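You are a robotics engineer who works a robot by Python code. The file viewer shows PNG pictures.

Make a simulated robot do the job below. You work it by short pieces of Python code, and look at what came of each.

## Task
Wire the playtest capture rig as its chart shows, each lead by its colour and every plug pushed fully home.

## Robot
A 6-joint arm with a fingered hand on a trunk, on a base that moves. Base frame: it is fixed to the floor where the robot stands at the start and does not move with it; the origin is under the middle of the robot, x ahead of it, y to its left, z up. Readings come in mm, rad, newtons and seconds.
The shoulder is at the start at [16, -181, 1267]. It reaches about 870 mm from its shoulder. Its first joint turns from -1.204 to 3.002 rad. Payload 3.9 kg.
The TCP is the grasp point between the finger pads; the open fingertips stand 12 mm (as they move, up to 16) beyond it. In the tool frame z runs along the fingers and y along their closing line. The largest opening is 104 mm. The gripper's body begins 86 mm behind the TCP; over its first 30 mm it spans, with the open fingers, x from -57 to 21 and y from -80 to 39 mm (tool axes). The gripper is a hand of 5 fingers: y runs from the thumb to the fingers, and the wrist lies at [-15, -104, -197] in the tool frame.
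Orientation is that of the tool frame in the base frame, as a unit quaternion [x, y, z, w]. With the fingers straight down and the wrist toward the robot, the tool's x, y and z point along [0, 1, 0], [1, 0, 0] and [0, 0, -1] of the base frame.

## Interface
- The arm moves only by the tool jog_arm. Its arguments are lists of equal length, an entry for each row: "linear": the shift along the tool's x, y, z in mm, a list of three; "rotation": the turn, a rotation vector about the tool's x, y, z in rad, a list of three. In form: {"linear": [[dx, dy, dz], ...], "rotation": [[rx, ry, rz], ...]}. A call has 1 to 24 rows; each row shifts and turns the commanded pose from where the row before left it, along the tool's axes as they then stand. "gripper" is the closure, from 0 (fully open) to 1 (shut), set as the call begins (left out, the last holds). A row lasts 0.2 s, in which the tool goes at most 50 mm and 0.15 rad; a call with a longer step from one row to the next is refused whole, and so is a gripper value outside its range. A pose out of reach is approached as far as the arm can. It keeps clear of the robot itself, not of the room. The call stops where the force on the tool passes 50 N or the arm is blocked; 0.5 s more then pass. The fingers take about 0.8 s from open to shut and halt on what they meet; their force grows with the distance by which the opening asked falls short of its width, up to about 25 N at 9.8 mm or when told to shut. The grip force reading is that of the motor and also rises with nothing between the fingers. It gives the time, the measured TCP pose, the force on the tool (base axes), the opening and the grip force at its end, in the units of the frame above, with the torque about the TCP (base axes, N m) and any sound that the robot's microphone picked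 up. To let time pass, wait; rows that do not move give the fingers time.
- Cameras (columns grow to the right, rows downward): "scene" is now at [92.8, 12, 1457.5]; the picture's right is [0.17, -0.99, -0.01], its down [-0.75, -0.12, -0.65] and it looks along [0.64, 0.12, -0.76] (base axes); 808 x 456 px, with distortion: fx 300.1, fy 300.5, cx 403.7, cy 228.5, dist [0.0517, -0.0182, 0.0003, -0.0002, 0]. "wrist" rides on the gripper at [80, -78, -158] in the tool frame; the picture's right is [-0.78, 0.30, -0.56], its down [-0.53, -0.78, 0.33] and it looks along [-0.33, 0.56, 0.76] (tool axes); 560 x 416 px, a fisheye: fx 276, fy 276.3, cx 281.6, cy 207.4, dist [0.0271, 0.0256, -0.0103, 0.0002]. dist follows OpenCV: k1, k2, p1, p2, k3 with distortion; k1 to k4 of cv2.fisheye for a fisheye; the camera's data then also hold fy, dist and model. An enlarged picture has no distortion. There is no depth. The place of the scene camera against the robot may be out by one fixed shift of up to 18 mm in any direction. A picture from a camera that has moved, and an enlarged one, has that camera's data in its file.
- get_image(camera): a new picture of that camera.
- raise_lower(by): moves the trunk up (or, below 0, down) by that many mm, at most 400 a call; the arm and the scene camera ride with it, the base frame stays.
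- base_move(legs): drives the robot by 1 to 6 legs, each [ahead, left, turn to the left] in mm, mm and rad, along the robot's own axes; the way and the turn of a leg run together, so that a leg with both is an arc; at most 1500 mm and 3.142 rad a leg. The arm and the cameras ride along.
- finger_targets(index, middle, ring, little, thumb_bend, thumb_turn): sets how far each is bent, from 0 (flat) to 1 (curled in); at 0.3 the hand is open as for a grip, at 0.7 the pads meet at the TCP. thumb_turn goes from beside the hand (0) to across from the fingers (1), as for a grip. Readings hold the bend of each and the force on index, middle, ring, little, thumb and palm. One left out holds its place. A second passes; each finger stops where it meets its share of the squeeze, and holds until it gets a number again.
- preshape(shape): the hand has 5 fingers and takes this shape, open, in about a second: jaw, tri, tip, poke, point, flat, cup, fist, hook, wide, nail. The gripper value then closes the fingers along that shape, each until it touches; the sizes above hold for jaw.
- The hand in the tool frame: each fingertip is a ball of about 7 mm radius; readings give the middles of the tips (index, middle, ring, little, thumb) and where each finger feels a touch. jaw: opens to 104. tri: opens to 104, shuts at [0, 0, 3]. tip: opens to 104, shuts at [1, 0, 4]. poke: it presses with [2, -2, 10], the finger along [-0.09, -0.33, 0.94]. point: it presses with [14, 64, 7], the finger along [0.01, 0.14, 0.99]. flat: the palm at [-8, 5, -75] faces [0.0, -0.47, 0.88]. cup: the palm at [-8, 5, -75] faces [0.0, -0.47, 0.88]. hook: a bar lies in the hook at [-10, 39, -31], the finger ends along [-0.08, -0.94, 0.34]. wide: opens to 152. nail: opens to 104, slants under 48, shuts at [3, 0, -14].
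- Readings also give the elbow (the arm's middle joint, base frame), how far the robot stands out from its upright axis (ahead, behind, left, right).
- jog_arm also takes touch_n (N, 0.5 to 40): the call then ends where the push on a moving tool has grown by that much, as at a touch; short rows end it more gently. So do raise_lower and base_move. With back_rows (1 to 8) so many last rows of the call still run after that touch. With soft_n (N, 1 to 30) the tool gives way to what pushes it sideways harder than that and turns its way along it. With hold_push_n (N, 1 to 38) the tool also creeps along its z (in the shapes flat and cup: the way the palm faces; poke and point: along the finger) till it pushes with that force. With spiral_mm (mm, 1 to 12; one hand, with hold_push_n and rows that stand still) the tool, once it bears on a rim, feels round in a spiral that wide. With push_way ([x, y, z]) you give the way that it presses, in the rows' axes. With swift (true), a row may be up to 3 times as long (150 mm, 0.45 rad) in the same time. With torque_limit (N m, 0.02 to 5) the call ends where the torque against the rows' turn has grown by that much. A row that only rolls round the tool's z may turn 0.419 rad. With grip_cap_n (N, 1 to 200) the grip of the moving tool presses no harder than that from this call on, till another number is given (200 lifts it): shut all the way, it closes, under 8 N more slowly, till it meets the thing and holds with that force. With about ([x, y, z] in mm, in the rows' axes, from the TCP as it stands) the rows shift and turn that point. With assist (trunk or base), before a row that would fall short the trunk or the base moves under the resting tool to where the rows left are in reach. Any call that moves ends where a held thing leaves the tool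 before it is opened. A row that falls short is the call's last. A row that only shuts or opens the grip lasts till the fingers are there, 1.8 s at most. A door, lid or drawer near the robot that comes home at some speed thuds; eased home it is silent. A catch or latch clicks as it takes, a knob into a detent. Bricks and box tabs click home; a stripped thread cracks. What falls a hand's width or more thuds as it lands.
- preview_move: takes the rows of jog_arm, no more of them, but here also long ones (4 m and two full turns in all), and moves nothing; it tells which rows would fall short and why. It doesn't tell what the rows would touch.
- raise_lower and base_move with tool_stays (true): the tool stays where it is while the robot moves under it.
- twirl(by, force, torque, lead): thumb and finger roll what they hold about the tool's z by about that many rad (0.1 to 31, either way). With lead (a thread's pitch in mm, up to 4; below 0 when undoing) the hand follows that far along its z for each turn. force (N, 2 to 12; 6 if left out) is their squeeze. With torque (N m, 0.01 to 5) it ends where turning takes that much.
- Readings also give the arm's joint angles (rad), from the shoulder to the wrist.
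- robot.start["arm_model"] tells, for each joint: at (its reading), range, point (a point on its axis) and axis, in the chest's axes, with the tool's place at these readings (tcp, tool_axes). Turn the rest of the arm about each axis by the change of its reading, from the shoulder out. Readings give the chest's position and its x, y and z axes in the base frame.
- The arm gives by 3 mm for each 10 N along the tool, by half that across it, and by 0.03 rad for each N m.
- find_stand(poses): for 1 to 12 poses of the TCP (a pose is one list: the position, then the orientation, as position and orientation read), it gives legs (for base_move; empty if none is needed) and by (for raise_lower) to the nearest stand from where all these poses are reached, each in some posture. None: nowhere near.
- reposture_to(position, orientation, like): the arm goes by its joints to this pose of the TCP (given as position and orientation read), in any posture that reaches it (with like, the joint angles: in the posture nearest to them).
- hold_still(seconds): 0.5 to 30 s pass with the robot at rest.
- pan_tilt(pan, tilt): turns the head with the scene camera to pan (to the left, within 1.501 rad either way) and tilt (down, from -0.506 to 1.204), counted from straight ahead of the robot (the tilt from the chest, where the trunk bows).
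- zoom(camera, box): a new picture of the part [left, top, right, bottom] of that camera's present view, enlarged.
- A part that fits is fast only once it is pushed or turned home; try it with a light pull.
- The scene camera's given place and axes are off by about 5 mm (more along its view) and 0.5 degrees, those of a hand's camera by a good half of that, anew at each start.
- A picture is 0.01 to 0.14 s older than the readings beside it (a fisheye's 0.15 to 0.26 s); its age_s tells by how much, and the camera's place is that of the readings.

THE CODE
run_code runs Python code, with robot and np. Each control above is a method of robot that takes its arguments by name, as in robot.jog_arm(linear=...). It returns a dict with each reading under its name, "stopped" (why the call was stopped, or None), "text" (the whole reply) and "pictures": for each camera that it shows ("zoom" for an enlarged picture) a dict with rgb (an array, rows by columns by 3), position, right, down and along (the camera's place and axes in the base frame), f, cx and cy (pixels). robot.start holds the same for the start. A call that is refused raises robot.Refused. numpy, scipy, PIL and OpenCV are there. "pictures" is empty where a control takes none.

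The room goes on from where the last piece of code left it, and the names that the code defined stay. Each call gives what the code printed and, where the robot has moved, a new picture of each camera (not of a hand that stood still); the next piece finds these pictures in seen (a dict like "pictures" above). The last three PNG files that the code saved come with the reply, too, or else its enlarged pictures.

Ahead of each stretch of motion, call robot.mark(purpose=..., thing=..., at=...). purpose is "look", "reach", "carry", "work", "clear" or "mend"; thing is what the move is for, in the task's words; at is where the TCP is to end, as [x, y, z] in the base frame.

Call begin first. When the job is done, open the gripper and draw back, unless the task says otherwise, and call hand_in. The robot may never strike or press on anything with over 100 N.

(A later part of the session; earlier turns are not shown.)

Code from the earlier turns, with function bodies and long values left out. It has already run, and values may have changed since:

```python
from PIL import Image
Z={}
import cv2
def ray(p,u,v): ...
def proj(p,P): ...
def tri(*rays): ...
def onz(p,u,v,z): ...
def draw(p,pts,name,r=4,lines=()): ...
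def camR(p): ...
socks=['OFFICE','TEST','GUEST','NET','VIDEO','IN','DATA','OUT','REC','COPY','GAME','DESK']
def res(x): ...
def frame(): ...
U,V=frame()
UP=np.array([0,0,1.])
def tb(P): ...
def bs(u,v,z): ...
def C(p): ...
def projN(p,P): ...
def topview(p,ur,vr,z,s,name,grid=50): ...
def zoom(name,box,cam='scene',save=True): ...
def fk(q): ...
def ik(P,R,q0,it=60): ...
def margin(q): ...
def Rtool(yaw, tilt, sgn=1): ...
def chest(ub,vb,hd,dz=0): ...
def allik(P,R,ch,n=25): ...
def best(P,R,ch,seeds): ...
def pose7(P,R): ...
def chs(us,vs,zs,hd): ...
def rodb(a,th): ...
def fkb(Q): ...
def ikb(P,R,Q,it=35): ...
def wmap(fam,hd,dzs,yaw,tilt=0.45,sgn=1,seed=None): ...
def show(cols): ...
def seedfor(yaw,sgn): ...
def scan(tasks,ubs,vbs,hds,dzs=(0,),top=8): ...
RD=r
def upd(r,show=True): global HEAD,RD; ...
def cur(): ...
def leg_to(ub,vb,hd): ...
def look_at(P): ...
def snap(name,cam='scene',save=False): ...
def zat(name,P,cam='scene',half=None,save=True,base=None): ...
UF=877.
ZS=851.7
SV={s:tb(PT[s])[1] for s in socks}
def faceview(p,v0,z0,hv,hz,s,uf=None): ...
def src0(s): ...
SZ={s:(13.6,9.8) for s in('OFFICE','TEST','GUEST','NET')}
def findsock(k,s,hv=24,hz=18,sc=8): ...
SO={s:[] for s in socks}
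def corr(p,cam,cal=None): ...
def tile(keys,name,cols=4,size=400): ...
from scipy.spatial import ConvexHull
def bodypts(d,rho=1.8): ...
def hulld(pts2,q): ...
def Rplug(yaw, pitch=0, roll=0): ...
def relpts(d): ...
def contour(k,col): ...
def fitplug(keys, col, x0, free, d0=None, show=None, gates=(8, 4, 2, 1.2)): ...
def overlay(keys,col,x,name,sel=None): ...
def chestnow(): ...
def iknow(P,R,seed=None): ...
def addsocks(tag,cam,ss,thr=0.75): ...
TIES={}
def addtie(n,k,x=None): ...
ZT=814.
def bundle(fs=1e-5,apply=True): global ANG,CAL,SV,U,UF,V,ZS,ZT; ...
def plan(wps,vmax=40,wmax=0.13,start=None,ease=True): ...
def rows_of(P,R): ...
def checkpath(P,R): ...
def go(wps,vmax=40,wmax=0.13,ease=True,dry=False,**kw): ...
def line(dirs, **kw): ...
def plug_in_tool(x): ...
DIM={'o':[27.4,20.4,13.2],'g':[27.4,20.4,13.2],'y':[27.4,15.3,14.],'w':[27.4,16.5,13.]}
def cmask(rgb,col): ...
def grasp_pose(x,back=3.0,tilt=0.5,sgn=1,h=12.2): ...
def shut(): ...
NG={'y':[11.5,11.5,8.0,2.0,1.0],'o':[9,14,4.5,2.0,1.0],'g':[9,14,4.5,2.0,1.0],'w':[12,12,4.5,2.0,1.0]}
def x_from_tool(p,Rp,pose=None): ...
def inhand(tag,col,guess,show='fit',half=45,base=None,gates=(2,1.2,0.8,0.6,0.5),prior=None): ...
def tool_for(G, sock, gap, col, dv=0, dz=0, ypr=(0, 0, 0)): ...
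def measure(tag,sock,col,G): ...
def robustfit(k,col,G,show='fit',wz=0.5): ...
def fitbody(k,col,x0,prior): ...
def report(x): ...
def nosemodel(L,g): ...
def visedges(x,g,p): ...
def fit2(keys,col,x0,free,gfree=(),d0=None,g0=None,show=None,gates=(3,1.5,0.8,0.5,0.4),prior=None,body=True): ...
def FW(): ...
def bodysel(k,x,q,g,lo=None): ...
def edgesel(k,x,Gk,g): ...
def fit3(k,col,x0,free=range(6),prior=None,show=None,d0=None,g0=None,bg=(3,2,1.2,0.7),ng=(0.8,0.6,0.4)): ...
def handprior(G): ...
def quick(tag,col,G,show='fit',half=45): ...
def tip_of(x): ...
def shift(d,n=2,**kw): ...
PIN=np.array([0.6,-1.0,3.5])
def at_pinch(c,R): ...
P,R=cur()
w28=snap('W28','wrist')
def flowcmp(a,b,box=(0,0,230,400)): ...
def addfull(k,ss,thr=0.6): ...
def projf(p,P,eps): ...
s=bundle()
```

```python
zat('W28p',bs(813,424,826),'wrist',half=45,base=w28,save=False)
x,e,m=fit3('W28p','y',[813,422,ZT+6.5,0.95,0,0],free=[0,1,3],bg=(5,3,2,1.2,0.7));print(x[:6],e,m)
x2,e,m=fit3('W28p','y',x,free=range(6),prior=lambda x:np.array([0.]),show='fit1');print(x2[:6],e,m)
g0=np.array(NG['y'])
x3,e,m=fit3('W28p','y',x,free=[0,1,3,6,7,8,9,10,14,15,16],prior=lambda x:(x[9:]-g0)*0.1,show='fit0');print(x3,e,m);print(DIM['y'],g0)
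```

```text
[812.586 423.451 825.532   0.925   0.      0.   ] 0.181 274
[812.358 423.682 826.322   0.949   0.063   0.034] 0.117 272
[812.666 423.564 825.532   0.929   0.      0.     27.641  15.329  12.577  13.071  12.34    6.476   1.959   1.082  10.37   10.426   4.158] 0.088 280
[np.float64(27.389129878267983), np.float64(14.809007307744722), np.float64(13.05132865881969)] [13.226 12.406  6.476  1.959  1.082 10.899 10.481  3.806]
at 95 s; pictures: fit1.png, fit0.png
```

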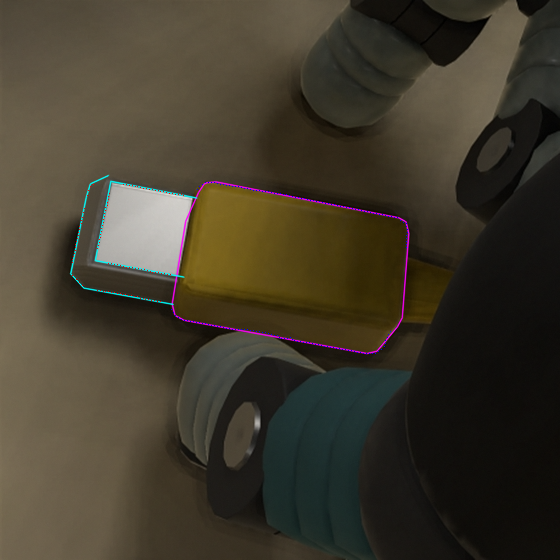

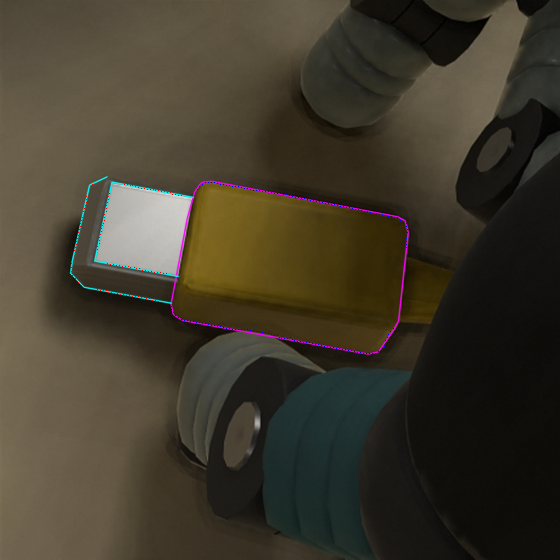

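```python
DIM['y']=[27.5,15.0,12.9];ZT=819.6
def go(wps,vmax=40,wmax=0.13,ease=True,dry=False,still=0,**kw):
    P,R=plan(wps,vmax,wmax,ease=ease);L,W=rows_of(P,R)
    ms,q=checkpath(P,R)
    if dry or ms[1:].min()<0:
        print('rows',len(L),'margins',ms,q)
        if not dry: print('NOT MOVED');raise RuntimeError('path')
        return None
    L+=[[0,0,0]]*still;W+=[[0,0,0]]*still
    nb=int(np.ceil(len(L)/24));ed=np.linspace(0,len(L),nb+1).round().astype(int)
    for a,b in zip(ed[:-1],ed[1:]):
        r=upd(robot.jog_arm(linear=L[a:b],rotation=W[a:b],**kw))
        if r['stopped']: break
    return r
def pinch_pose(x,tilt,back=3.0,h=10.6,sgn=1):
    n=np.cos(x[3])*U+np.sin(x[3])*V;R=Rtool(x[3],tilt,sgn)
    return at_pinch(bs(x[0],x[1],ZT+h)-back*n,R)
def shut():
    r=line([0*UP]*5,gripper=1.0)
    for i in range(3):
        if r['finger_force']>18 or (i>0 and r['finger_force']>9): break
        r=line([0*UP]*2)
    print(r['fingertips'][0],r['fingertips'][4],r.get('touch'),r['finger forces']);return r
def measure(tag,sock,col,G,show='fit',half=None):
    P,R=cur();p0,Rp0=G;S=bs(UF,SV[sock],ZS);b=FW();c=P+R@(p0-8*Rp0[:,0])
    half=half or max(45,np.abs(proj(C(b),S)-proj(C(b),c)).max()/2+24)
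    zat(tag,(S+c)/2,'wrist',half=half,save=False,base=b)
    x,e,m=fit3(tag,col,x_from_tool(p0,Rp0),prior=handprior(G),show=show);print(e,m,end=' ');G=report(x)
    mx,v,z,px=findsock(tag,sock,12,12,6);o,d=ray(C(tag),*px);Q=tb(o+d*(ZS-o[2])/d[2])
    print('socket',round(mx,2),'on face dv,dz',round(v-SV[sock],2),round(z-ZS,2),' at height ZS: du,dv',(Q[:2]-[UF,SV[sock]]).round(2))
    Sg=Q if mx>0.7 else tb(S)
    err=tip_of(x)-Sg;print('TIP - SOCKET',err.round(2),'ypr',x[3:6].round(3),'grip',RD['finger_force'])
    return G,x,err
TH=0.62
robot.mark(purpose='reach',thing='yellow lead plug',at=pinch_pose(x,TH)[0].tolist())
Pg,Rg=pinch_pose(x,TH,h=11.0)
r=go([(Pg,Rg)],wmax=0.08,gripper=0.79)
r=line([-0.6*UP]*3,touch_n=1.5);P,R=cur();print(tb(P+R@PIN)-[0,0,ZT],r['finger forces'])
G=plug_in_tool(x)
r=shut()
G,x1=quick('W29p','y',(G[0]*[1,0,1]+[0,-1,0],G[1]),'fit0')
robot.mark(purpose='carry',thing='yellow lead plug to NET',at=tool_for(G,'NET',10,'y')[0].tolist())
P,R=cur();Pp,Rp_=tool_for(G,'NET',10,'y')
r=go([(P+14*UP,R),(Pp-10*U,Rp_),(Pp,Rp_)],vmax=16,wmax=0.14,still=2)
G,x,err=measure('W30','NET','y',G)
```

```text
t 96.8 stop None tcp [808.5 418.7 832.2] F [ 0.1  0.1 -0.2] w 23.7 gf 0.0 q [ 0.22  0.06  1.32 -0.36 -0.74  1.43] snd []
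t 98.0 stop stopped in row 3: the force on the tool changed by as much as was asked; the commanded pose now lies on the row's line, as far along as the tool got tcp [808.  418.3 832.2] F [-0.3 -0.7  0.7] w 21.7 gf 0.0 q [ 0.22  0.06  1.32 -0.36 -0.74  1.43] snd []
[808.731 420.962  10.11 ] [0.0, 0.1, 0.0, 0.0, 1.5, 0.1]
t 99.8 stop None tcp [808.2 418.7 831.9] F [ 0.3 -1.  -0.6] w 11.8 gf 11.3 q [ 0.22  0.06  1.32 -0.36 -0.74  1.43] snd []
t 100.4 stop None tcp [808.3 418.8 832. ] F [ 0.4  0.3 -0.8] w 11.8 gf 11.3 q [ 0.22  0.06  1.32 -0.36 -0.74  1.43] snd []
[2.0, 11.9, 4.5] [0.9, -12.6, 3.4] [[0.9, 8.2, 4.4], None, None, None, [1.0, -6.8, 3.5]] [10.4, 0.1, 0.0, 0.0, 10.4, 0.0]
0.232 237 plug [809.541 422.637 829.931   0.955  -0.045  -0.093] in tool [ 1.9  -1.31  3.91] rel ypr [ 0.03   0.168 -0.084] tip [825.1  444.64 828.71]
t 102.9 stop None tcp [824.3 422.6 863.3] F [-0.6 -0.1 -0.1] w 11.9 gf 11.1 q [ 0.53 -0.12  0.89 -0.95 -1.3   2.52] snd []
0.103 214 plug [830.655 423.741 856.912   0.033   0.11    0.095] in tool [ 0.97 -0.72  9.02] rel ypr [0.07  0.064 0.018] tip [857.45 424.62 859.88]
socket 0.98 on face dv,dz 0.42 -1.17  at height ZS: du,dv [-0.46  0.8 ]
TIP - SOCKET [-7.82 -1.63 -1.03] ypr [0.033 0.11  0.095] grip 11.1
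at 104 s; pictures: scene, wrist, fit0.png, fit.png
```

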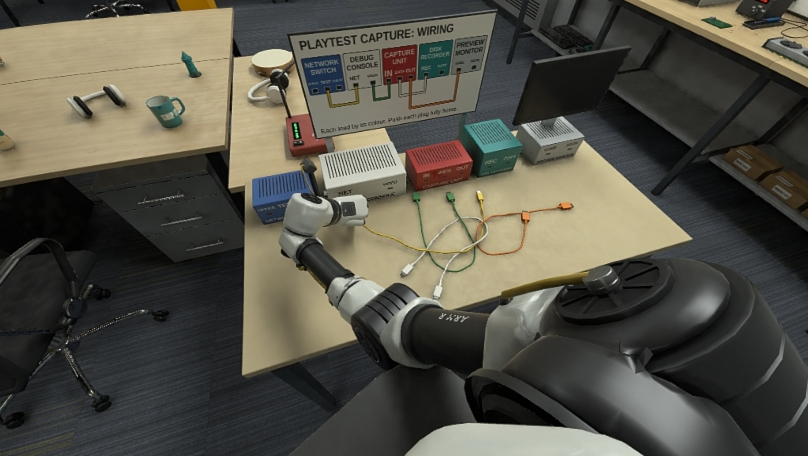

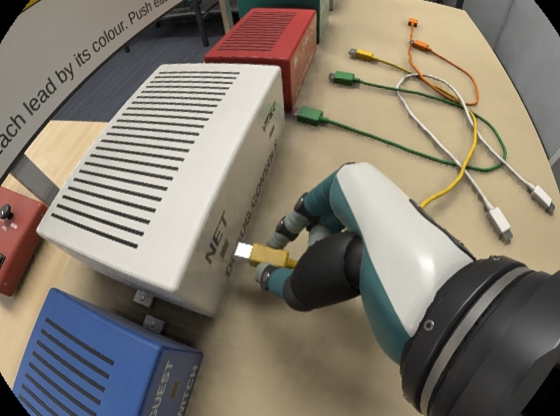

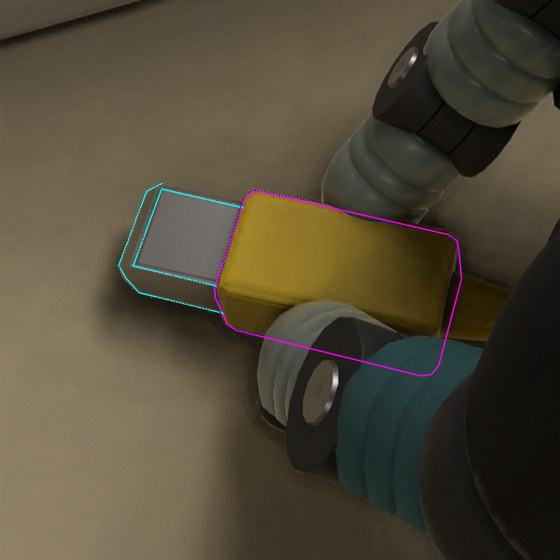

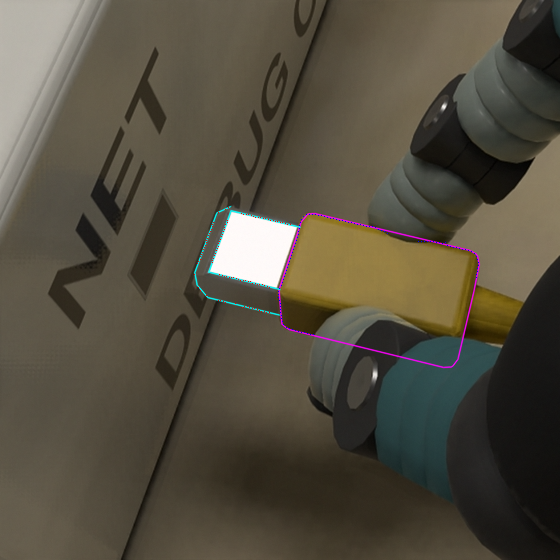

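```python
def correct(x,err,gap,ypr=(0,0,0),dz=0.,still=2,**kw):
    # turn about the tip and shift it to the socket's axis
    P,R=cur();tip=bs(*tip_of(x));dR=Rplug(*ypr)@Rplug(*x[3:6]).T
    tip2=tip+bs(-gap-err[0],-err[1],dz-err[2])
    return go([(tip2+dR@(P-tip),dR@R)],vmax=4,wmax=0.06,ease=False,still=still,**kw)
r=correct(x,err,2.5,ypr=(0,-0.01,0))
G,x,err=measure('W31','NET','y',G,'fit0')
if abs(err[1])<1.6 and abs(err[2])<1.6 and abs(x[4])<0.08:
    robot.mark(purpose='work',thing='yellow lead plug into NET',at=(cur()[0]+16*U).tolist())
    rows=[bs(0.6,-err[1]*0.5,-err[2]*0.5)]*2+[bs(1.3,0,0)]*7
    r=line(rows+[0*UP]*2,touch_n=4);print(r['finger forces'])
    zat('W32',bs(UF-12,SV['NET'],ZS),'wrist',half=50,base=FW())
```

```text
t 108.1 stop None tcp [831.5 427.6 868.1] F [-0.5 -0.2  0.2] w 11.9 gf 12.2 q [ 0.69 -0.13  0.65 -0.96 -1.4   2.51] snd []
0.102 230 plug [837.357 426.32  861.727   0.002   0.06    0.015] in tool [1.71 0.74 8.53] rel ypr [ 0.069 -0.012  0.035] tip [864.28 426.37 863.34]
socket 0.9 on face dv,dz 0.92 2.0  at height ZS: du,dv [0.45 0.01]
TIP - SOCKET [-1.9   0.92  2.43] ypr [0.002 0.06  0.015] grip 12.2
at 109 s; pictures: scene, wrist, fit0.png
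```

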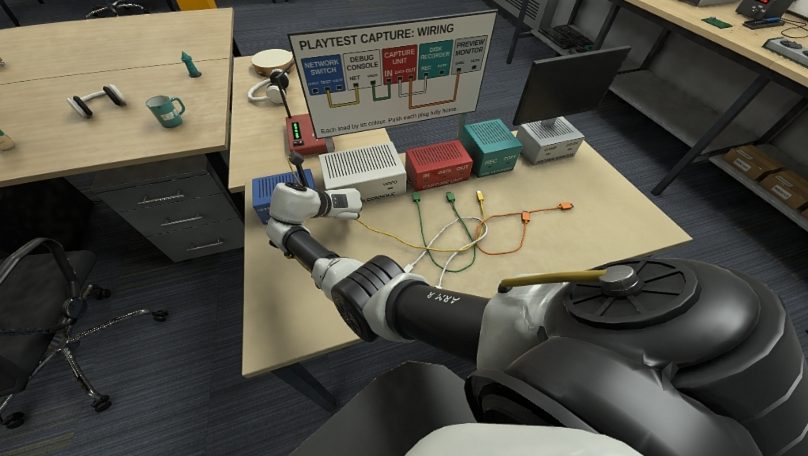

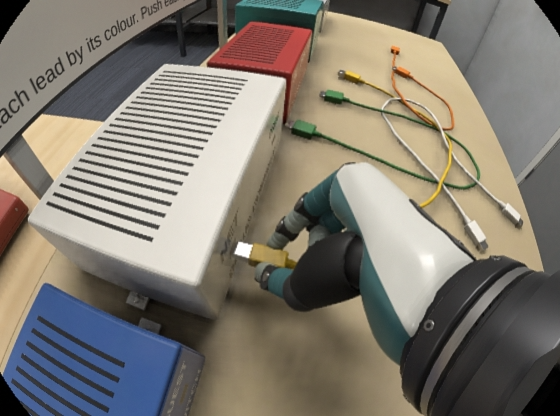

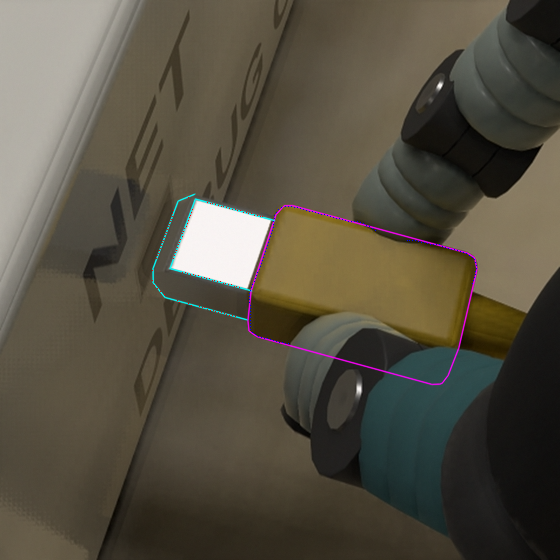

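```python
def enter(sock,col,G,tag,aimz=-0.6,tries=3,tol=1.1,depth=9.0,gap=1.8):
    for i in range(tries):
        G,x,err=measure(f'{tag}_{i}',sock,col,G,None)
        ev,ez=err[1],err[2]-aimz
        if abs(ev)<tol and abs(ez)<tol or i==tries-1: break
        line([bs(-gap-err[0] if err[0]<-gap-1 or err[0]>-1.0 else 0,-ev,-ez-0.4)]+[0*UP]*2)
    if abs(ev)>2 or abs(ez)>2: print('no push');return G,x,None
    robot.mark(purpose='work',thing=f'plug into {sock}',at=(cur()[0]+(NG[col][0]-err[0])*U).tolist())
    rise=29*np.sin(x[4]);side=29*np.sin(x[3]);n=max(2,int(np.ceil((2.5-err[0])/1.3)))
    rows=[bs((2.5-err[0])/n,-ev/2*(i<2),-ez/2*(i<2)) for i in range(n)]+[bs((depth-2.5)/5,side/5,rise/5)]*5
    r=line(rows+[0*UP]*2,touch_n=5);print(r['finger forces'],r.get('touch'))
    zat(tag+'_in',bs(UF-12,SV[sock],ZS),'wrist',half=50,base=FW())
    return G,x,r
G,x,r=enter('NET','y',G,'W32')
```

```text
0.132 232 plug [837.518 426.272 861.839  -0.009   0.09    0.019] in tool [1.91 0.78 8.52] rel ypr [ 0.057 -0.042  0.038] tip [864.38 426.03 864.27]
socket 0.89 on face dv,dz 0.58 2.33  at height ZS: du,dv [ 0.53 -0.48]
TIP - SOCKET [-1.87  1.06  3.36] ypr [-0.009  0.09   0.019] grip 12.2
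t 113.7 stop None tcp [831.8 426.1 864.2] F [ 0.3  0.  -0.2] w 12.6 gf 11.0 q [ 0.69 -0.13  0.63 -0.96 -1.38  2.52] snd []
0.179 221 plug [837.804 426.823 856.969  -0.032   0.087   0.022] in tool [ 1.33 -1.25  9.27] rel ypr [ 0.035 -0.038  0.041] tip [864.67 425.97 859.3 ]
socket 0.88 on face dv,dz 1.08 -0.67  at height ZS: du,dv [-0.15  1.39]
TIP - SOCKET [-0.91 -0.86 -1.6 ] ypr [-0.032  0.087  0.022] grip 11.0
t 116.2 stop stopped in row 7: the force on the tool changed by as much as was asked; the commanded pose now lies on the row's line, as far along as the tool got tcp [834.6 425.4 865.1] F [-3.6 -0.5  1.1] w 10.8 gf 24.7 q [ 0.71 -0.12  0.59 -0.96 -1.38  2.53] snd []
[22.4, 0.0, 0.0, 0.0, 21.8, 0.0] [[1.1, 8.5, 2.0], None, None, None, [0.2, -6.6, 2.9]]
at 117 s; pictures: scene, wrist, W32_in.png
```

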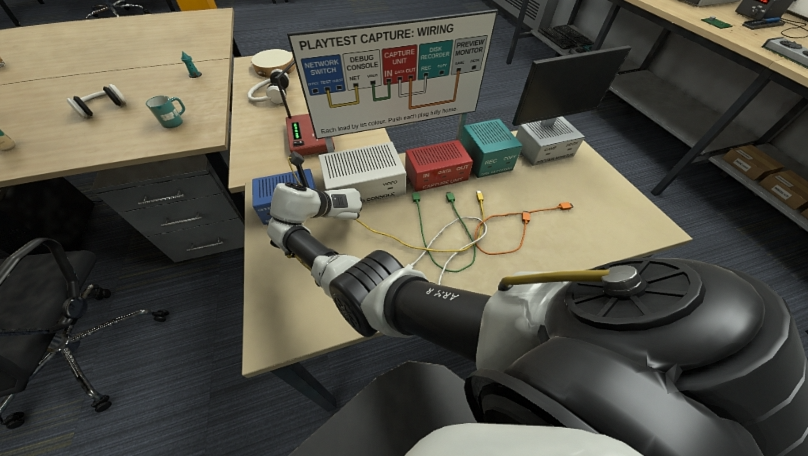

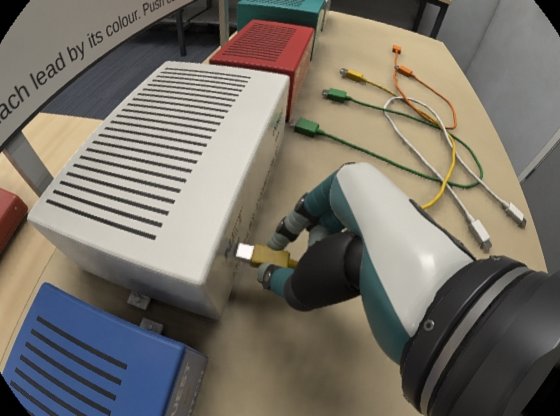

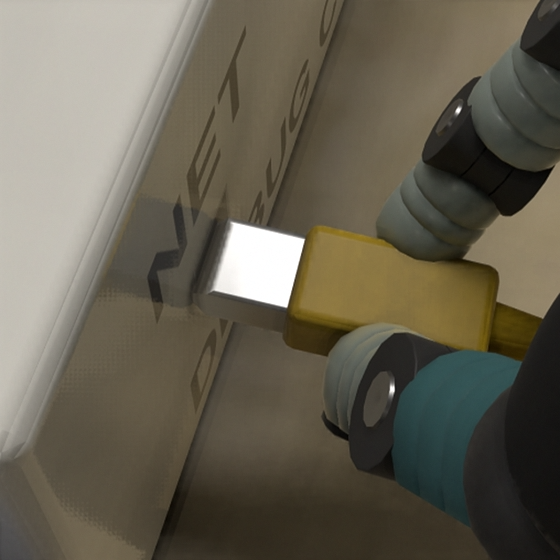

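```python
G,x,err=measure('W33','NET','y',G,'fit0')
zat('W33z',bs(UF-2,SV['NET'],ZS),'wrist',half=22,base=FW(),save=False)
def bright(k,name=None,g=0.75,a=340,ov=None):
    im=np.clip((Z[k]['rgb']/255.)**g*a,0,255).astype(np.uint8)
    if ov:
        w,h=SZ[ov];q=projN(C(k),np.array([bs(UF,SV[ov]+a_*w/2,ZS+c*h/2) for a_,c in((1,1),(-1,1),(-1,-1),(1,-1))]));im2=im.copy();cv2.polylines(im2,[(q*16).astype(np.int32)],True,(0,255,255),1,cv2.LINE_AA,4);im=np.hstack([im,im2])
    Image.fromarray(im).save((name or k)+'.png')
bright('W33z',ov='NET')
b=snap('S33');zat('S33z',bs(UF-15,SV['NET'],ZS),half=40,base=b)
```

```text
0.132 185 plug [838.037 427.829 857.475   0.071   0.146  -0.051] in tool [-1.15 -2.77  8.18] rel ypr [ 0.136 -0.101 -0.028] tip [864.66 429.73 861.39]
socket 0.76 on face dv,dz 1.75 -5.17  at height ZS: du,dv [-1.09  4.06]
TIP - SOCKET [0.01 0.23 0.48] ypr [ 0.071  0.146 -0.051] grip 24.7
at 117 s; pictures: fit0.png, W33z.png, S33z.png
```

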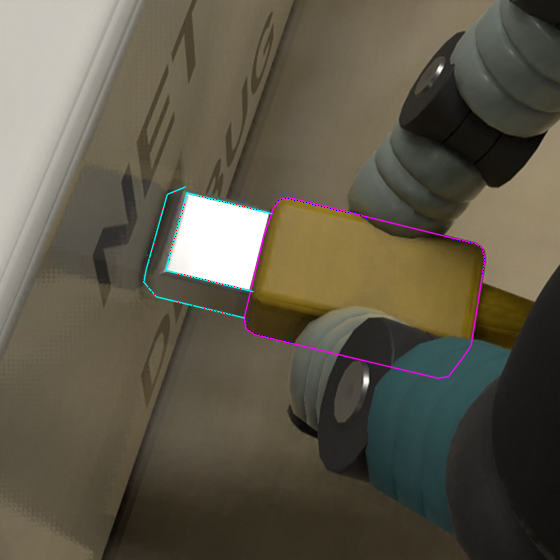

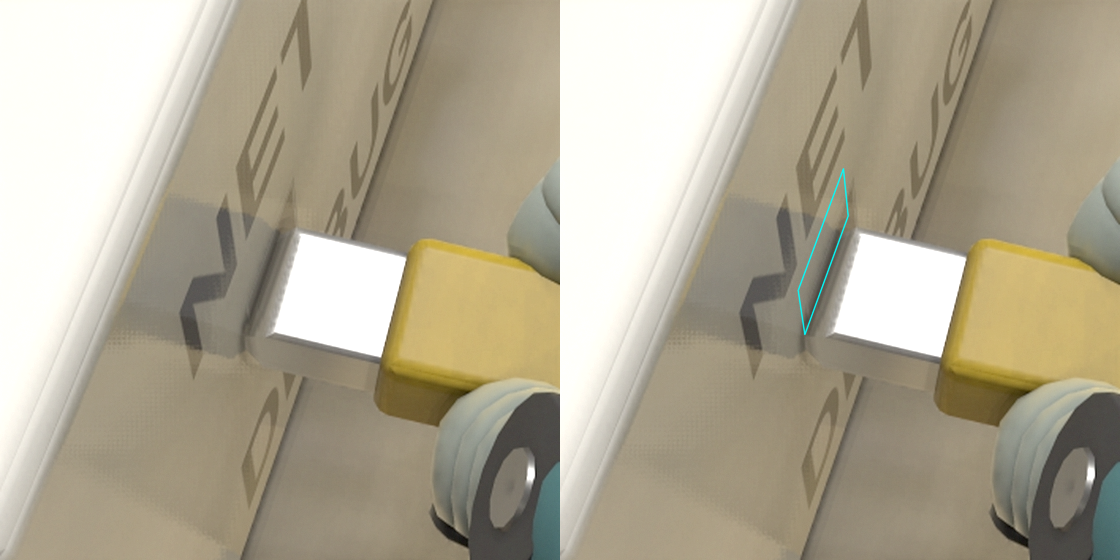

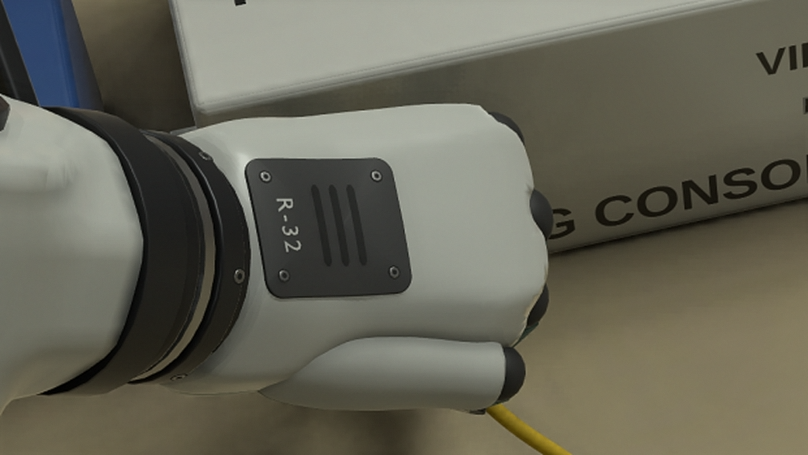

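```python
TPL={}
def mktpl(sock,k,sc=4,hv=30,hz=32):
    mx,v,z,px=findsock(k,sock,16,12);TPL[sock]=faceview(k,v,z,hv,hz,sc);return mx
print(mktpl('NET','W28_NET'))
def register(k,sock,x=None,show=None,sc=4,rv=10,rz=16):
    T=TPL[sock];hz,hv=T.shape[0]/sc/2,T.shape[1]/sc/2
    I=faceview(k,SV[sock],ZS,hv+rv,hz+rz,sc)
    def hp(a):
        a=np.log(a.astype(np.float32).mean(2)+8);return np.clip(cv2.GaussianBlur(a,(0,0),1.2)-cv2.GaussianBlur(a,(0,0),7),-0.15,0.15)
    A=hp(I);B=hp(T)
    valid=(I.sum(2)>0).astype(np.uint8)
    if x is not None:
        p=C(k);Rr=Rplug(*x[3:6]);m=np.zeros(p['rgb'].shape[:2],np.uint8)
        q=projN(p,bs(*x[:3])+np.vstack([bodypts(x[6:9])*1.1,nosemodel(x[6],x[9:])])@Rr.T);cv2.fillConvexPoly(m,q[ConvexHull(q).vertices].astype(np.int32),255)
        kk=dict(Z[k],rgb=np.dstack([m]*3));valid&=(faceview(kk,SV[sock],ZS,hv+rv,hz+rz,sc)[...,0]<20).astype(np.uint8)
    A*=cv2.erode(valid,np.ones((9,9),np.uint8))
    B*=cv2.erode((T.sum(2)>0).astype(np.uint8),np.ones((15,15),np.uint8))
    M=cv2.matchTemplate(A,B,cv2.TM_CCORR_NORMED);_,mx,_,(a,b)=cv2.minMaxLoc(M)
    def sub(f): return 0.5*(f[0]-f[2])/(f[0]-2*f[1]+f[2]) if len(f)==3 else 0
    a2=a+sub(M[b,a-1:a+2]);b2=b+sub(M[b-1:b+2,a])
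    dv=rv-a2/sc;dz=rz-b2/sc
    if show:
        J=I[b:b+T.shape[0],a:a+T.shape[1]];Image.fromarray(cv2.resize(np.clip(np.hstack([T,J,T//2+J//2])*1.8,0,255).astype(np.uint8),None,fx=2,fy=2)).save(show+'.png')
    return mx,dv,dz
for k in('W30','W31','W32_1','W33'):
    mx,dv,dz=register(k,'NET',x if k=='W33' else None,show='reg' if k=='W33' else None);px=proj(C(k),bs(UF,SV['NET']+dv,ZS+dz));o,d=ray(C(k),*px);Q=tb(o+d*(ZS-o[2])/d[2])
    print(k,round(mx,2),round(dv,2),round(dz,2),'du,dv at ZS',Q[:2]-[UF,SV['NET']])
print(tip_of(x)-Q)
```

```text
0.9725817441940308
W30 0.87 0.48 -1.02 du,dv at ZS [-0.401  0.813]
W31 0.64 1.21 2.84 du,dv at ZS [ 0.643 -0.075]
W32_1 0.65 1.24 0.0 du,dv at ZS [0.    1.243]
W33 0.53 -1.03 -4.84 du,dv at ZS [-1.019  1.21 ]
[-0.052  3.077  0.479]
at 117 s; pictures: reg.png
```

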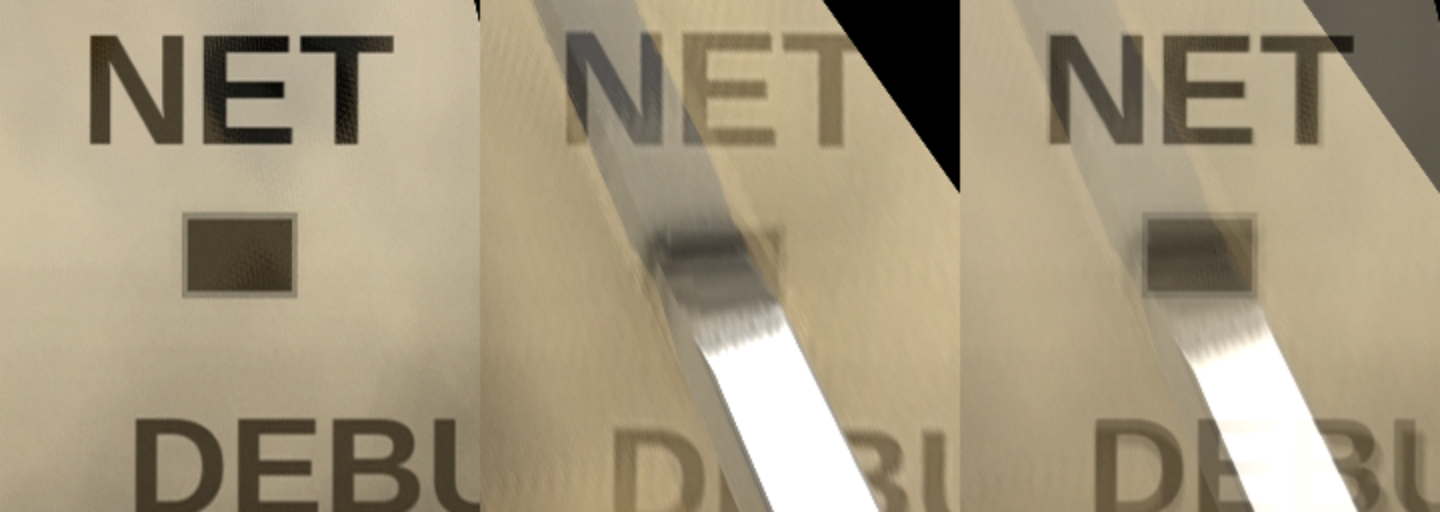

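```python
def pushway(): return (cur()[1].T@U).tolist()
u0=tb(cur()[0])
r=line([bs(0,-0.5,0.05)]*10+[0*UP]*3,hold_push_n=3,push_way=pushway());print(r['text']);print(tb(cur()[0])-u0)
def measure(tag,sock,col,G,show='fit',half=None,reg=None):
    P,R=cur();p0,Rp0=G;S=bs(UF,SV[sock],ZS);b=FW();c=P+R@(p0-8*Rp0[:,0])
    half=half or max(56,np.abs(proj(C(b),S)-proj(C(b),c)).max()/2+32)
    zat(tag,(S+c)/2+3*U,'wrist',half=half,save=False,base=b)
    x,e,m=fit3(tag,col,x_from_tool(p0,Rp0),prior=handprior(G),show=show);print(e,m,end=' ');G=report(x)
    mx,dv,dz=register(tag,sock,x,show=reg);px=proj(C(tag),bs(UF,SV[sock]+dv,ZS+dz));o,d=ray(C(tag),*px);Q=tb(o+d*(ZS-o[2])/d[2])
    print('face',round(mx,2),'dv,dz',round(dv,2),round(dz,2),' at ZS: du,dv',(Q[:2]-[UF,SV[sock]]).round(2),end=' ')
    Sg=Q if mx>0.35 else tb(S)
    err=tip_of(x)-Sg;print('TIP - SOCKET',err.round(2),'ypr',x[3:6].round(3),'grip',RD['finger_force'])
    return G,x,err
G,x,err=measure('W34','NET','y',G,'fit0',reg='reg')
```

```text
t 119.5 stop None tcp [836.4 425.  865.9] F [-1.6  3.3 -0.3] w 9.9 gf 24.9 q [ 0.7  -0.12  0.61 -0.95 -1.37  2.52] snd []
time_s: 119.5
position: [751.8, 561.3, 865.9]
orientation: [0.961, 0.052, 0.27, -0.007]
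wrist_force: [-2.1, 3.0, -0.3]
mean force: [-3.0, 3.13, -0.04]
torque: [0.02, 0.0, 0.13]
width: 9.9
finger_force: 24.9
shape: tip
bend: [0.67, 1.0, 1.0, 1.0, 0.66, 1.0]
finger forces: [21.8, 0.0, 0.1, 0.1, 25.3, 0.0]
fingertips: [[0.8, 11.6, 3.1], [-8.8, -1.4, -58.7], [-24.3, -4.0, -65.0], [-37.1, -6.0, -69.9], [0.7, -12.0, 2.9]]
touch: [[0.9, 7.5, 2.8], -, -, -, [0.5, -7.6, 2.8]]
joint angles: [0.705, -0.119, 0.0, 0.613, -0.948, -1.374, 2.519]
elbow: [367.6, 499.9, 1086.0]
joints allow a turn about the tool's z of: [0.524, -1.745]
trunk travel left (down, up): [-420.0, 37.0]
robot x, y, heading: [81.3, 485.4, 0.56]
stands out: [623.0, 323.0, 288.0, 331.0]
chest position: [61.2, 473.1, 1317.7]
chest axes: [[0.8444, 0.5356, -0.0058], [-0.5356, 0.8444, 0.0011], [0.0055, 0.0022, 1.0]]
head pan, tilt: [-0.7, 0.918]
[ 1.855 -0.422  0.8  ]
0.179 195 plug [841.436 424.042 857.87    0.026   0.078   0.021] in tool [0.12 0.49 9.49] rel ypr [ 0.092 -0.033  0.04 ] tip [868.32 424.74 859.98]
face 0.64 dv,dz 1.69 2.89  at ZS: du,dv [0.59 0.42] TIP - SOCKET [ 2.   -1.12 -0.93] ypr [0.026 0.078 0.021] grip 24.9
at 119 s; pictures: scene, wrist, fit0.png, reg.png
```

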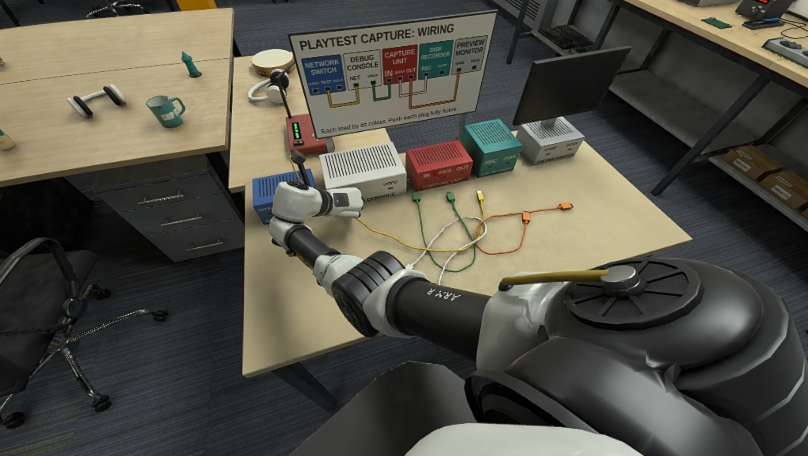

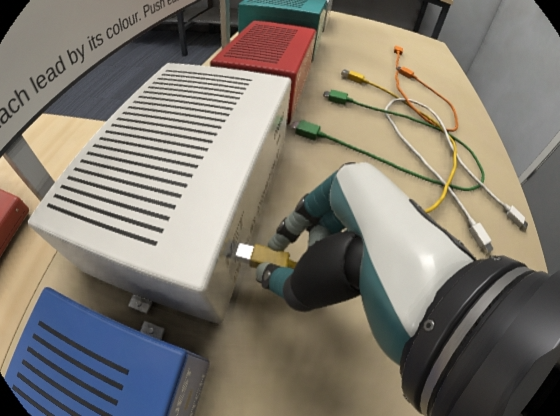

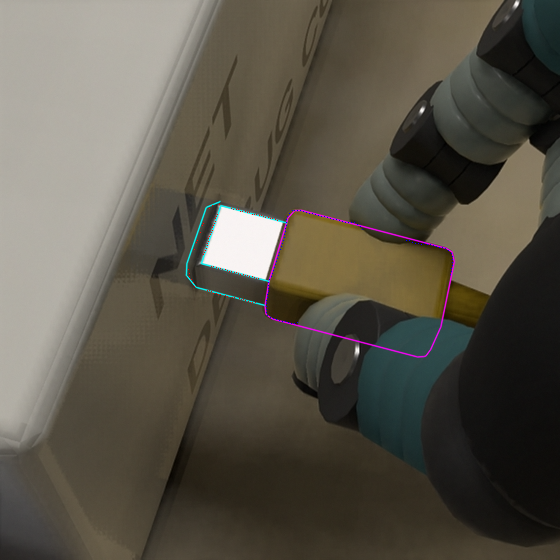

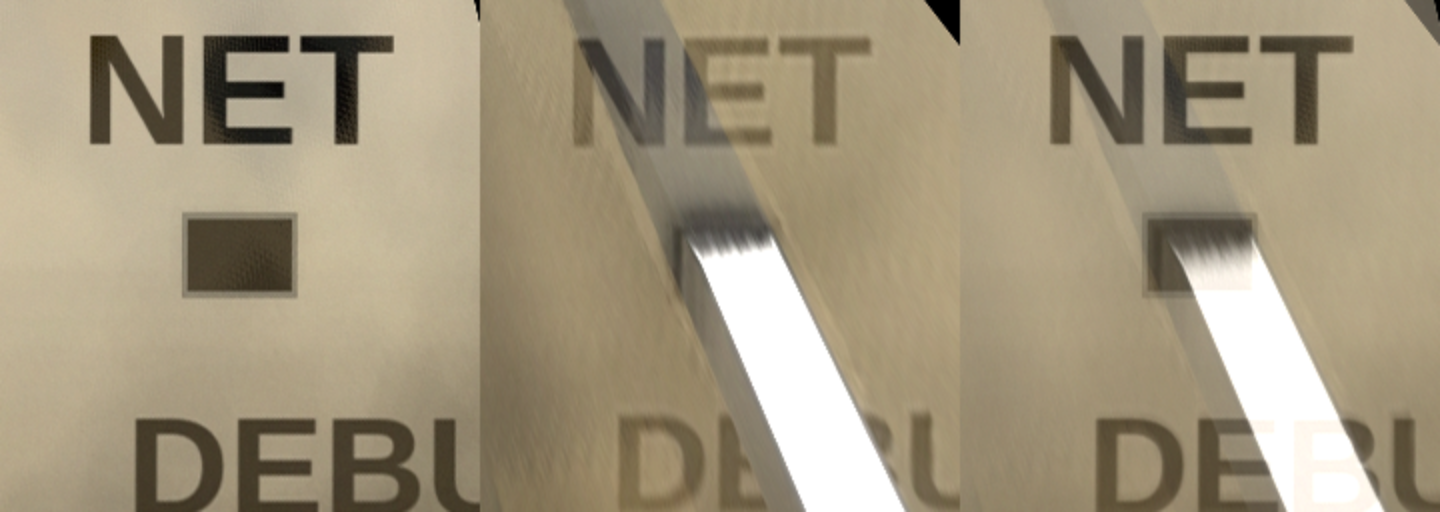

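```python
u0=tb(cur()[0])
r=line([bs(0,0.8,0.4)]*3+[0*UP]*7,hold_push_n=10,push_way=pushway());print(r['text']);print(tb(cur()[0])-u0)
zat('W35',bs(UF-10,SV['NET'],ZS),'wrist',half=45,base=FW())
```

```text
t 121.7 stop None tcp [843.2 424.8 865.9] F [-8.9  0.1 -0.2] w 9.9 gf 24.9 q [ 0.76 -0.11  0.52 -0.94 -1.36  2.55] snd []
time_s: 121.7
position: [758.5, 562.3, 865.9]
orientation: [0.962, 0.05, 0.27, -0.005]
wrist_force: [-8.8, -1.4, -0.2]
mean force: [-6.33, -0.08, 0.33]
torque: [0.0, 0.03, 0.04]
width: 9.9
finger_force: 24.9
shape: tip
bend: [0.67, 1.0, 1.0, 1.0, 0.67, 1.0]
finger forces: [22.8, 0.0, 0.0, 0.1, 23.9, 0.0]
fingertips: [[0.6, 11.5, 2.6], [-8.8, -1.4, -58.7], [-24.3, -4.0, -65.0], [-37.1, -6.0, -69.9], [-0.1, -11.8, 3.2]]
touch: [[-0.5, 8.1, 2.5], -, -, -, [0.4, -6.2, 2.9]]
joint angles: [0.757, -0.112, 0.0, 0.518, -0.944, -1.356, 2.55]
elbow: [378.9, 507.2, 1101.2]
joints allow a turn about the tool's z of: [0.349, -1.745]
trunk travel left (down, up): [-420.0, 37.0]
robot x, y, heading: [81.2, 485.4, 0.56]
stands out: [629.0, 324.0, 288.0, 333.0]
chest position: [58.9, 472.7, 1317.0]
chest axes: [[0.8445, 0.5356, -0.0045], [-0.5356, 0.8445, 0.001], [0.0043, 0.0015, 1.0]]
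head pan, tilt: [-0.7, 0.918]
[ 6.772 -0.156  0.   ]
at 122 s; pictures: scene, wrist, W35.png
```

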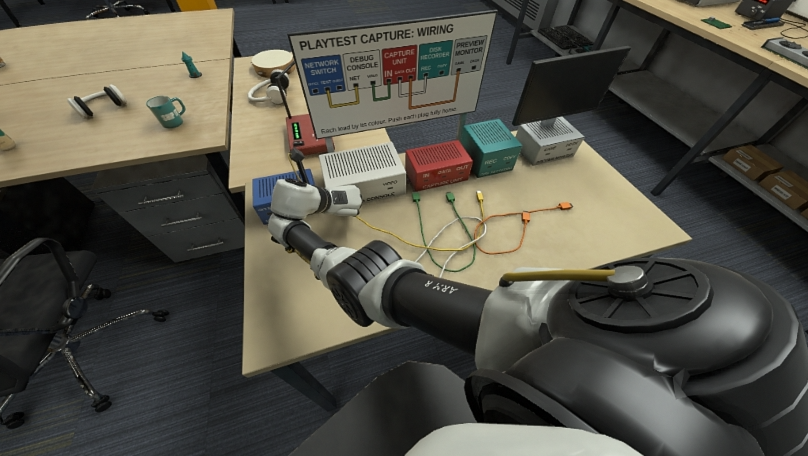

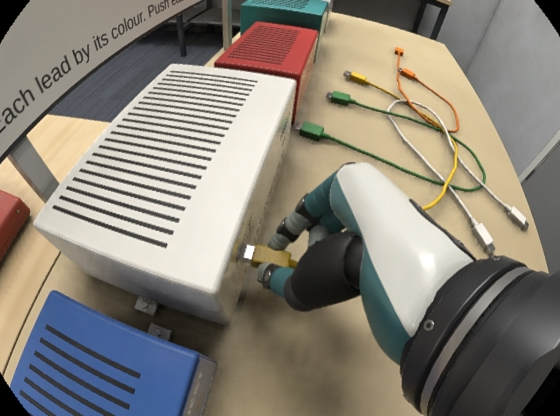

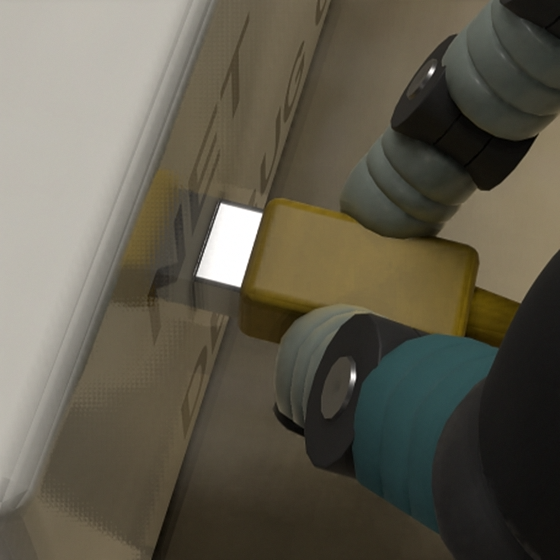

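```python
u0=tb(cur()[0])
r=line([0*UP]*8,hold_push_n=16,push_way=pushway());print(r['text']);print(tb(cur()[0])-u0)
zat('W36',bs(UF-10,SV['NET'],ZS),'wrist',half=45,base=FW())
```

```text
t 123.7 stop None tcp [848.8 424.7 866.5] F [-10.7   1.9   0.9] w 10.4 gf 24.7 q [ 0.79 -0.11  0.45 -0.94 -1.34  2.57] snd ['heard: snap']
time_s: 123.7
position: [764.0, 563.1, 866.5]
orientation: [0.962, 0.05, 0.269, -0.005]
wrist_force: [-10.9, 0.0, 0.9]
mean force: [-11.91, -1.36, 1.67]
torque: [-0.02, 0.06, 0.02]
width: 10.4
finger_force: 24.7
shape: tip
bend: [0.67, 1.0, 1.0, 1.0, 0.66, 1.0]
finger forces: [23.5, 0.1, 0.1, 0.0, 24.6, 0.0]
fingertips: [[0.9, 11.8, 3.3], [-8.8, -1.4, -58.7], [-24.3, -4.0, -65.0], [-37.1, -6.0, -69.9], [0.6, -11.8, 2.7]]
touch: [[1.2, 7.2, 3.4], -, -, -, [0.6, -7.4, 2.5]]
joint angles: [0.794, -0.106, 0.0, 0.454, -0.942, -1.337, 2.571]
elbow: [384.7, 508.0, 1105.9]
joints allow a turn about the tool's z of: [0.175, -1.745]
trunk travel left (down, up): [-420.0, 37.0]
robot x, y, heading: [81.3, 485.4, 0.56]
stands out: [634.0, 324.0, 288.0, 335.0]
chest position: [58.4, 472.7, 1317.0]
chest axes: [[0.8444, 0.5357, -0.004], [-0.5357, 0.8444, 0.0008], [0.0038, 0.0015, 1.0]]
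head pan, tilt: [-0.7, 0.918]
heard: snap
[ 5.556 -0.149  0.6  ]
at 124 s; pictures: scene, wrist, W36.png
```

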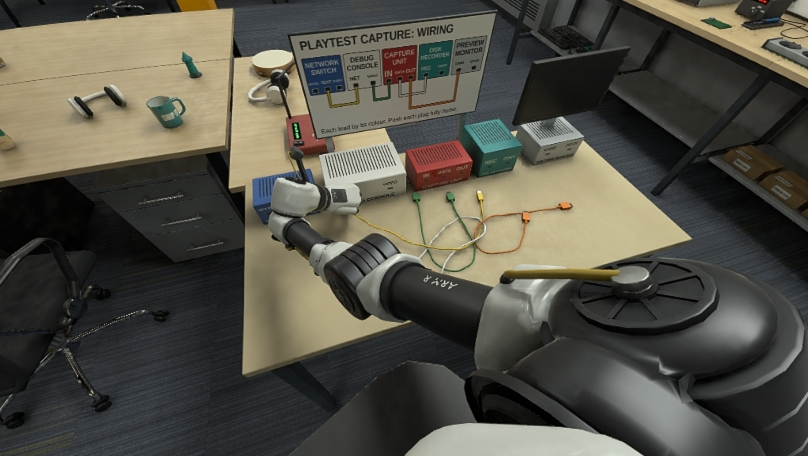

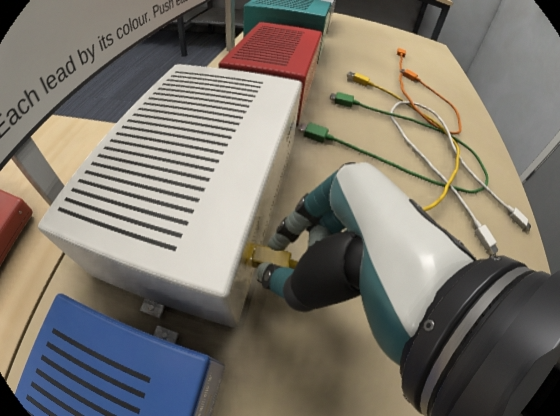

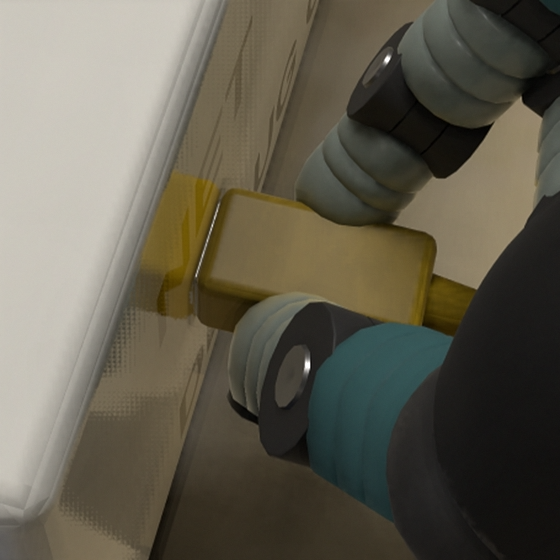

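```python
def pulltest(tag,sock,pull=3.5):
    u0=tb(cur()[0])
    r=line([0*UP]*7,hold_push_n=pull,push_way=(-cur()[1].T@U).tolist());print('moved',(tb(cur()[0])-u0).round(1),'mean F',tb(r.get('mean force',[0,0,0])).round(1))
    return r
u0=tb(cur()[0])
r=line([0*UP]*4,hold_push_n=16,push_way=pushway());print(tb(cur()[0])-u0)
zat('W37',bs(UF-10,SV['NET'],ZS),'wrist',half=45,base=FW(),save=False)
r=pulltest('W38','NET')
zat('W38',bs(UF-10,SV['NET'],ZS),'wrist',half=45,base=FW(),save=False);tile(['W37','W38'],'m',2,560)
```

```text
t 124.8 stop None tcp [849.1 425.4 866.7] F [-14.4   1.8   2.6] w 10.4 gf 25.3 q [ 0.81 -0.11  0.43 -0.94 -1.33  2.58] snd []
[0.333 0.754 0.2  ]
t 126.6 stop None tcp [845.4 425.2 866.1] F [ 4.8  2.6 -1.5] w 10.4 gf 25.2 q [ 0.74 -0.11  0.55 -0.95 -1.36  2.54] snd []
moved [-3.7 -0.3 -0.6] mean F [ 2.3  2.  -0.8]
at 127 s; pictures: scene, wrist, m.png
```

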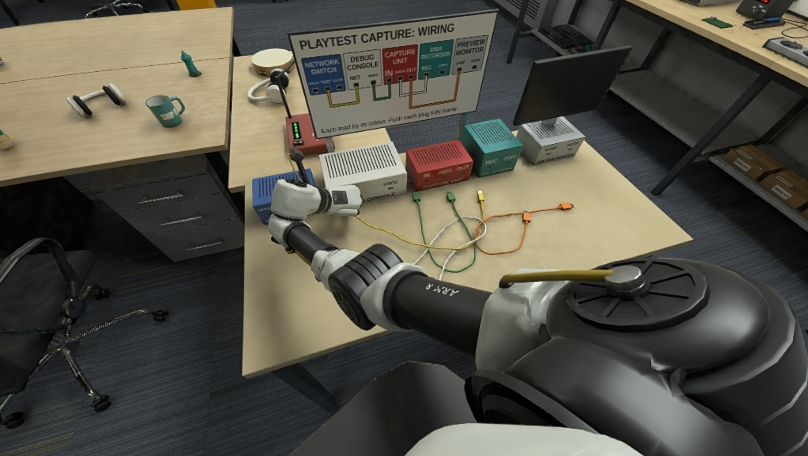

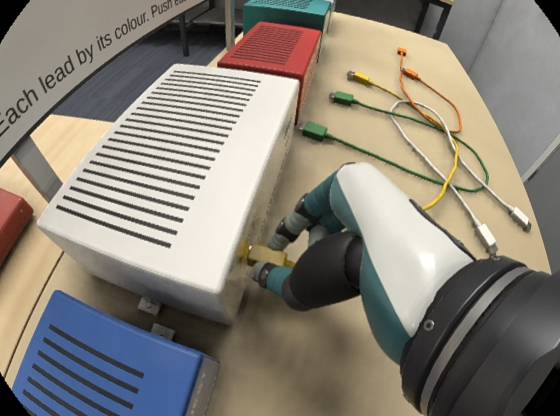

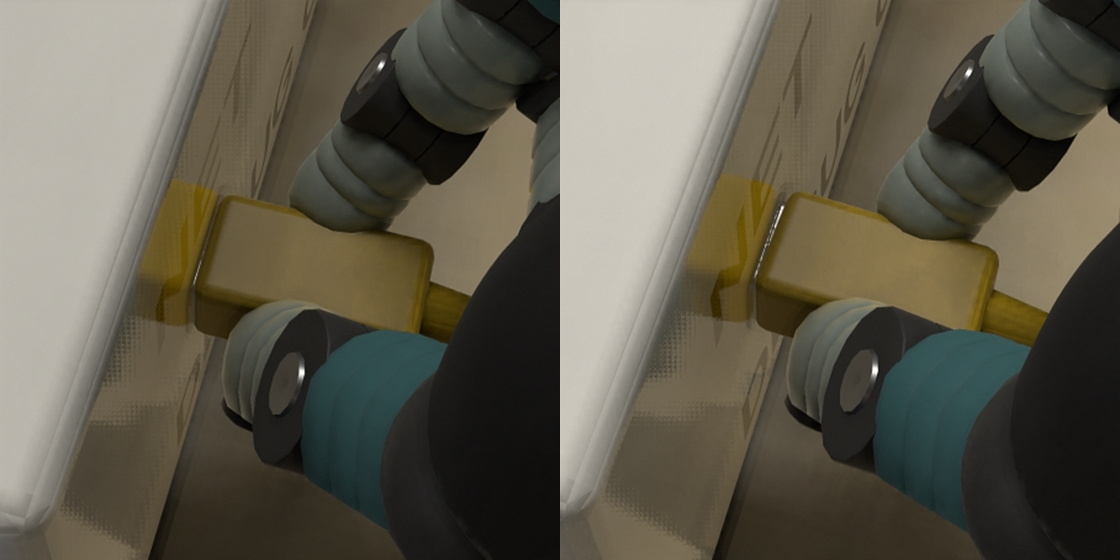

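```python
r=line([bs(1.5,0.6,0),bs(1.5,0.4,0),0*UP])
robot.mark(purpose='clear',thing='yellow lead plug in NET',at=(cur()[0]+35*UP-15*U).tolist())
r=line([0*UP]*2,gripper=0.62)
zat('W39',bs(UF-10,SV['NET'],ZS),'wrist',half=45,base=FW())
xg=np.array([840.0,222.0,ZT+6.6,-0.16,0,0]);Pg,Rg=pinch_pose(xg,0.62,h=42)
robot.mark(purpose='reach',thing='green lead plug',at=pinch_pose(xg,0.62)[0].tolist())
P,R=cur()
r=go([(P+28*UP-12*U,R),(bs(820,300,900),Rg),(Pg-10*U,Rg)],vmax=28,still=2)
w40=snap('W40','wrist');zat('W40p',bs(*xg[:3]),'wrist',half=42,base=w40)
```

```text
t 127.7 stop None tcp [846.6 425.5 868.2] F [-0.4  1.  -0.2] w 10.3 gf 16.7 q [ 0.76 -0.11  0.51 -0.95 -1.35  2.56] snd []
t 129.4 stop None tcp [846.8 425.4 868.3] F [ 0.4  0.4 -0.3] w 39.9 gf 0.1 q [ 0.77 -0.11  0.51 -0.95 -1.35  2.56] snd []
t 132.1 stop None tcp [825.7 225.5 864.2] F [-0.3 -0.  -0.6] w 39.9 gf 0.1 q [ 0.4   0.2   1.06 -0.69 -1.35  2.39] snd []
at 132 s; pictures: scene, wrist, W39.png, W40p.png
```

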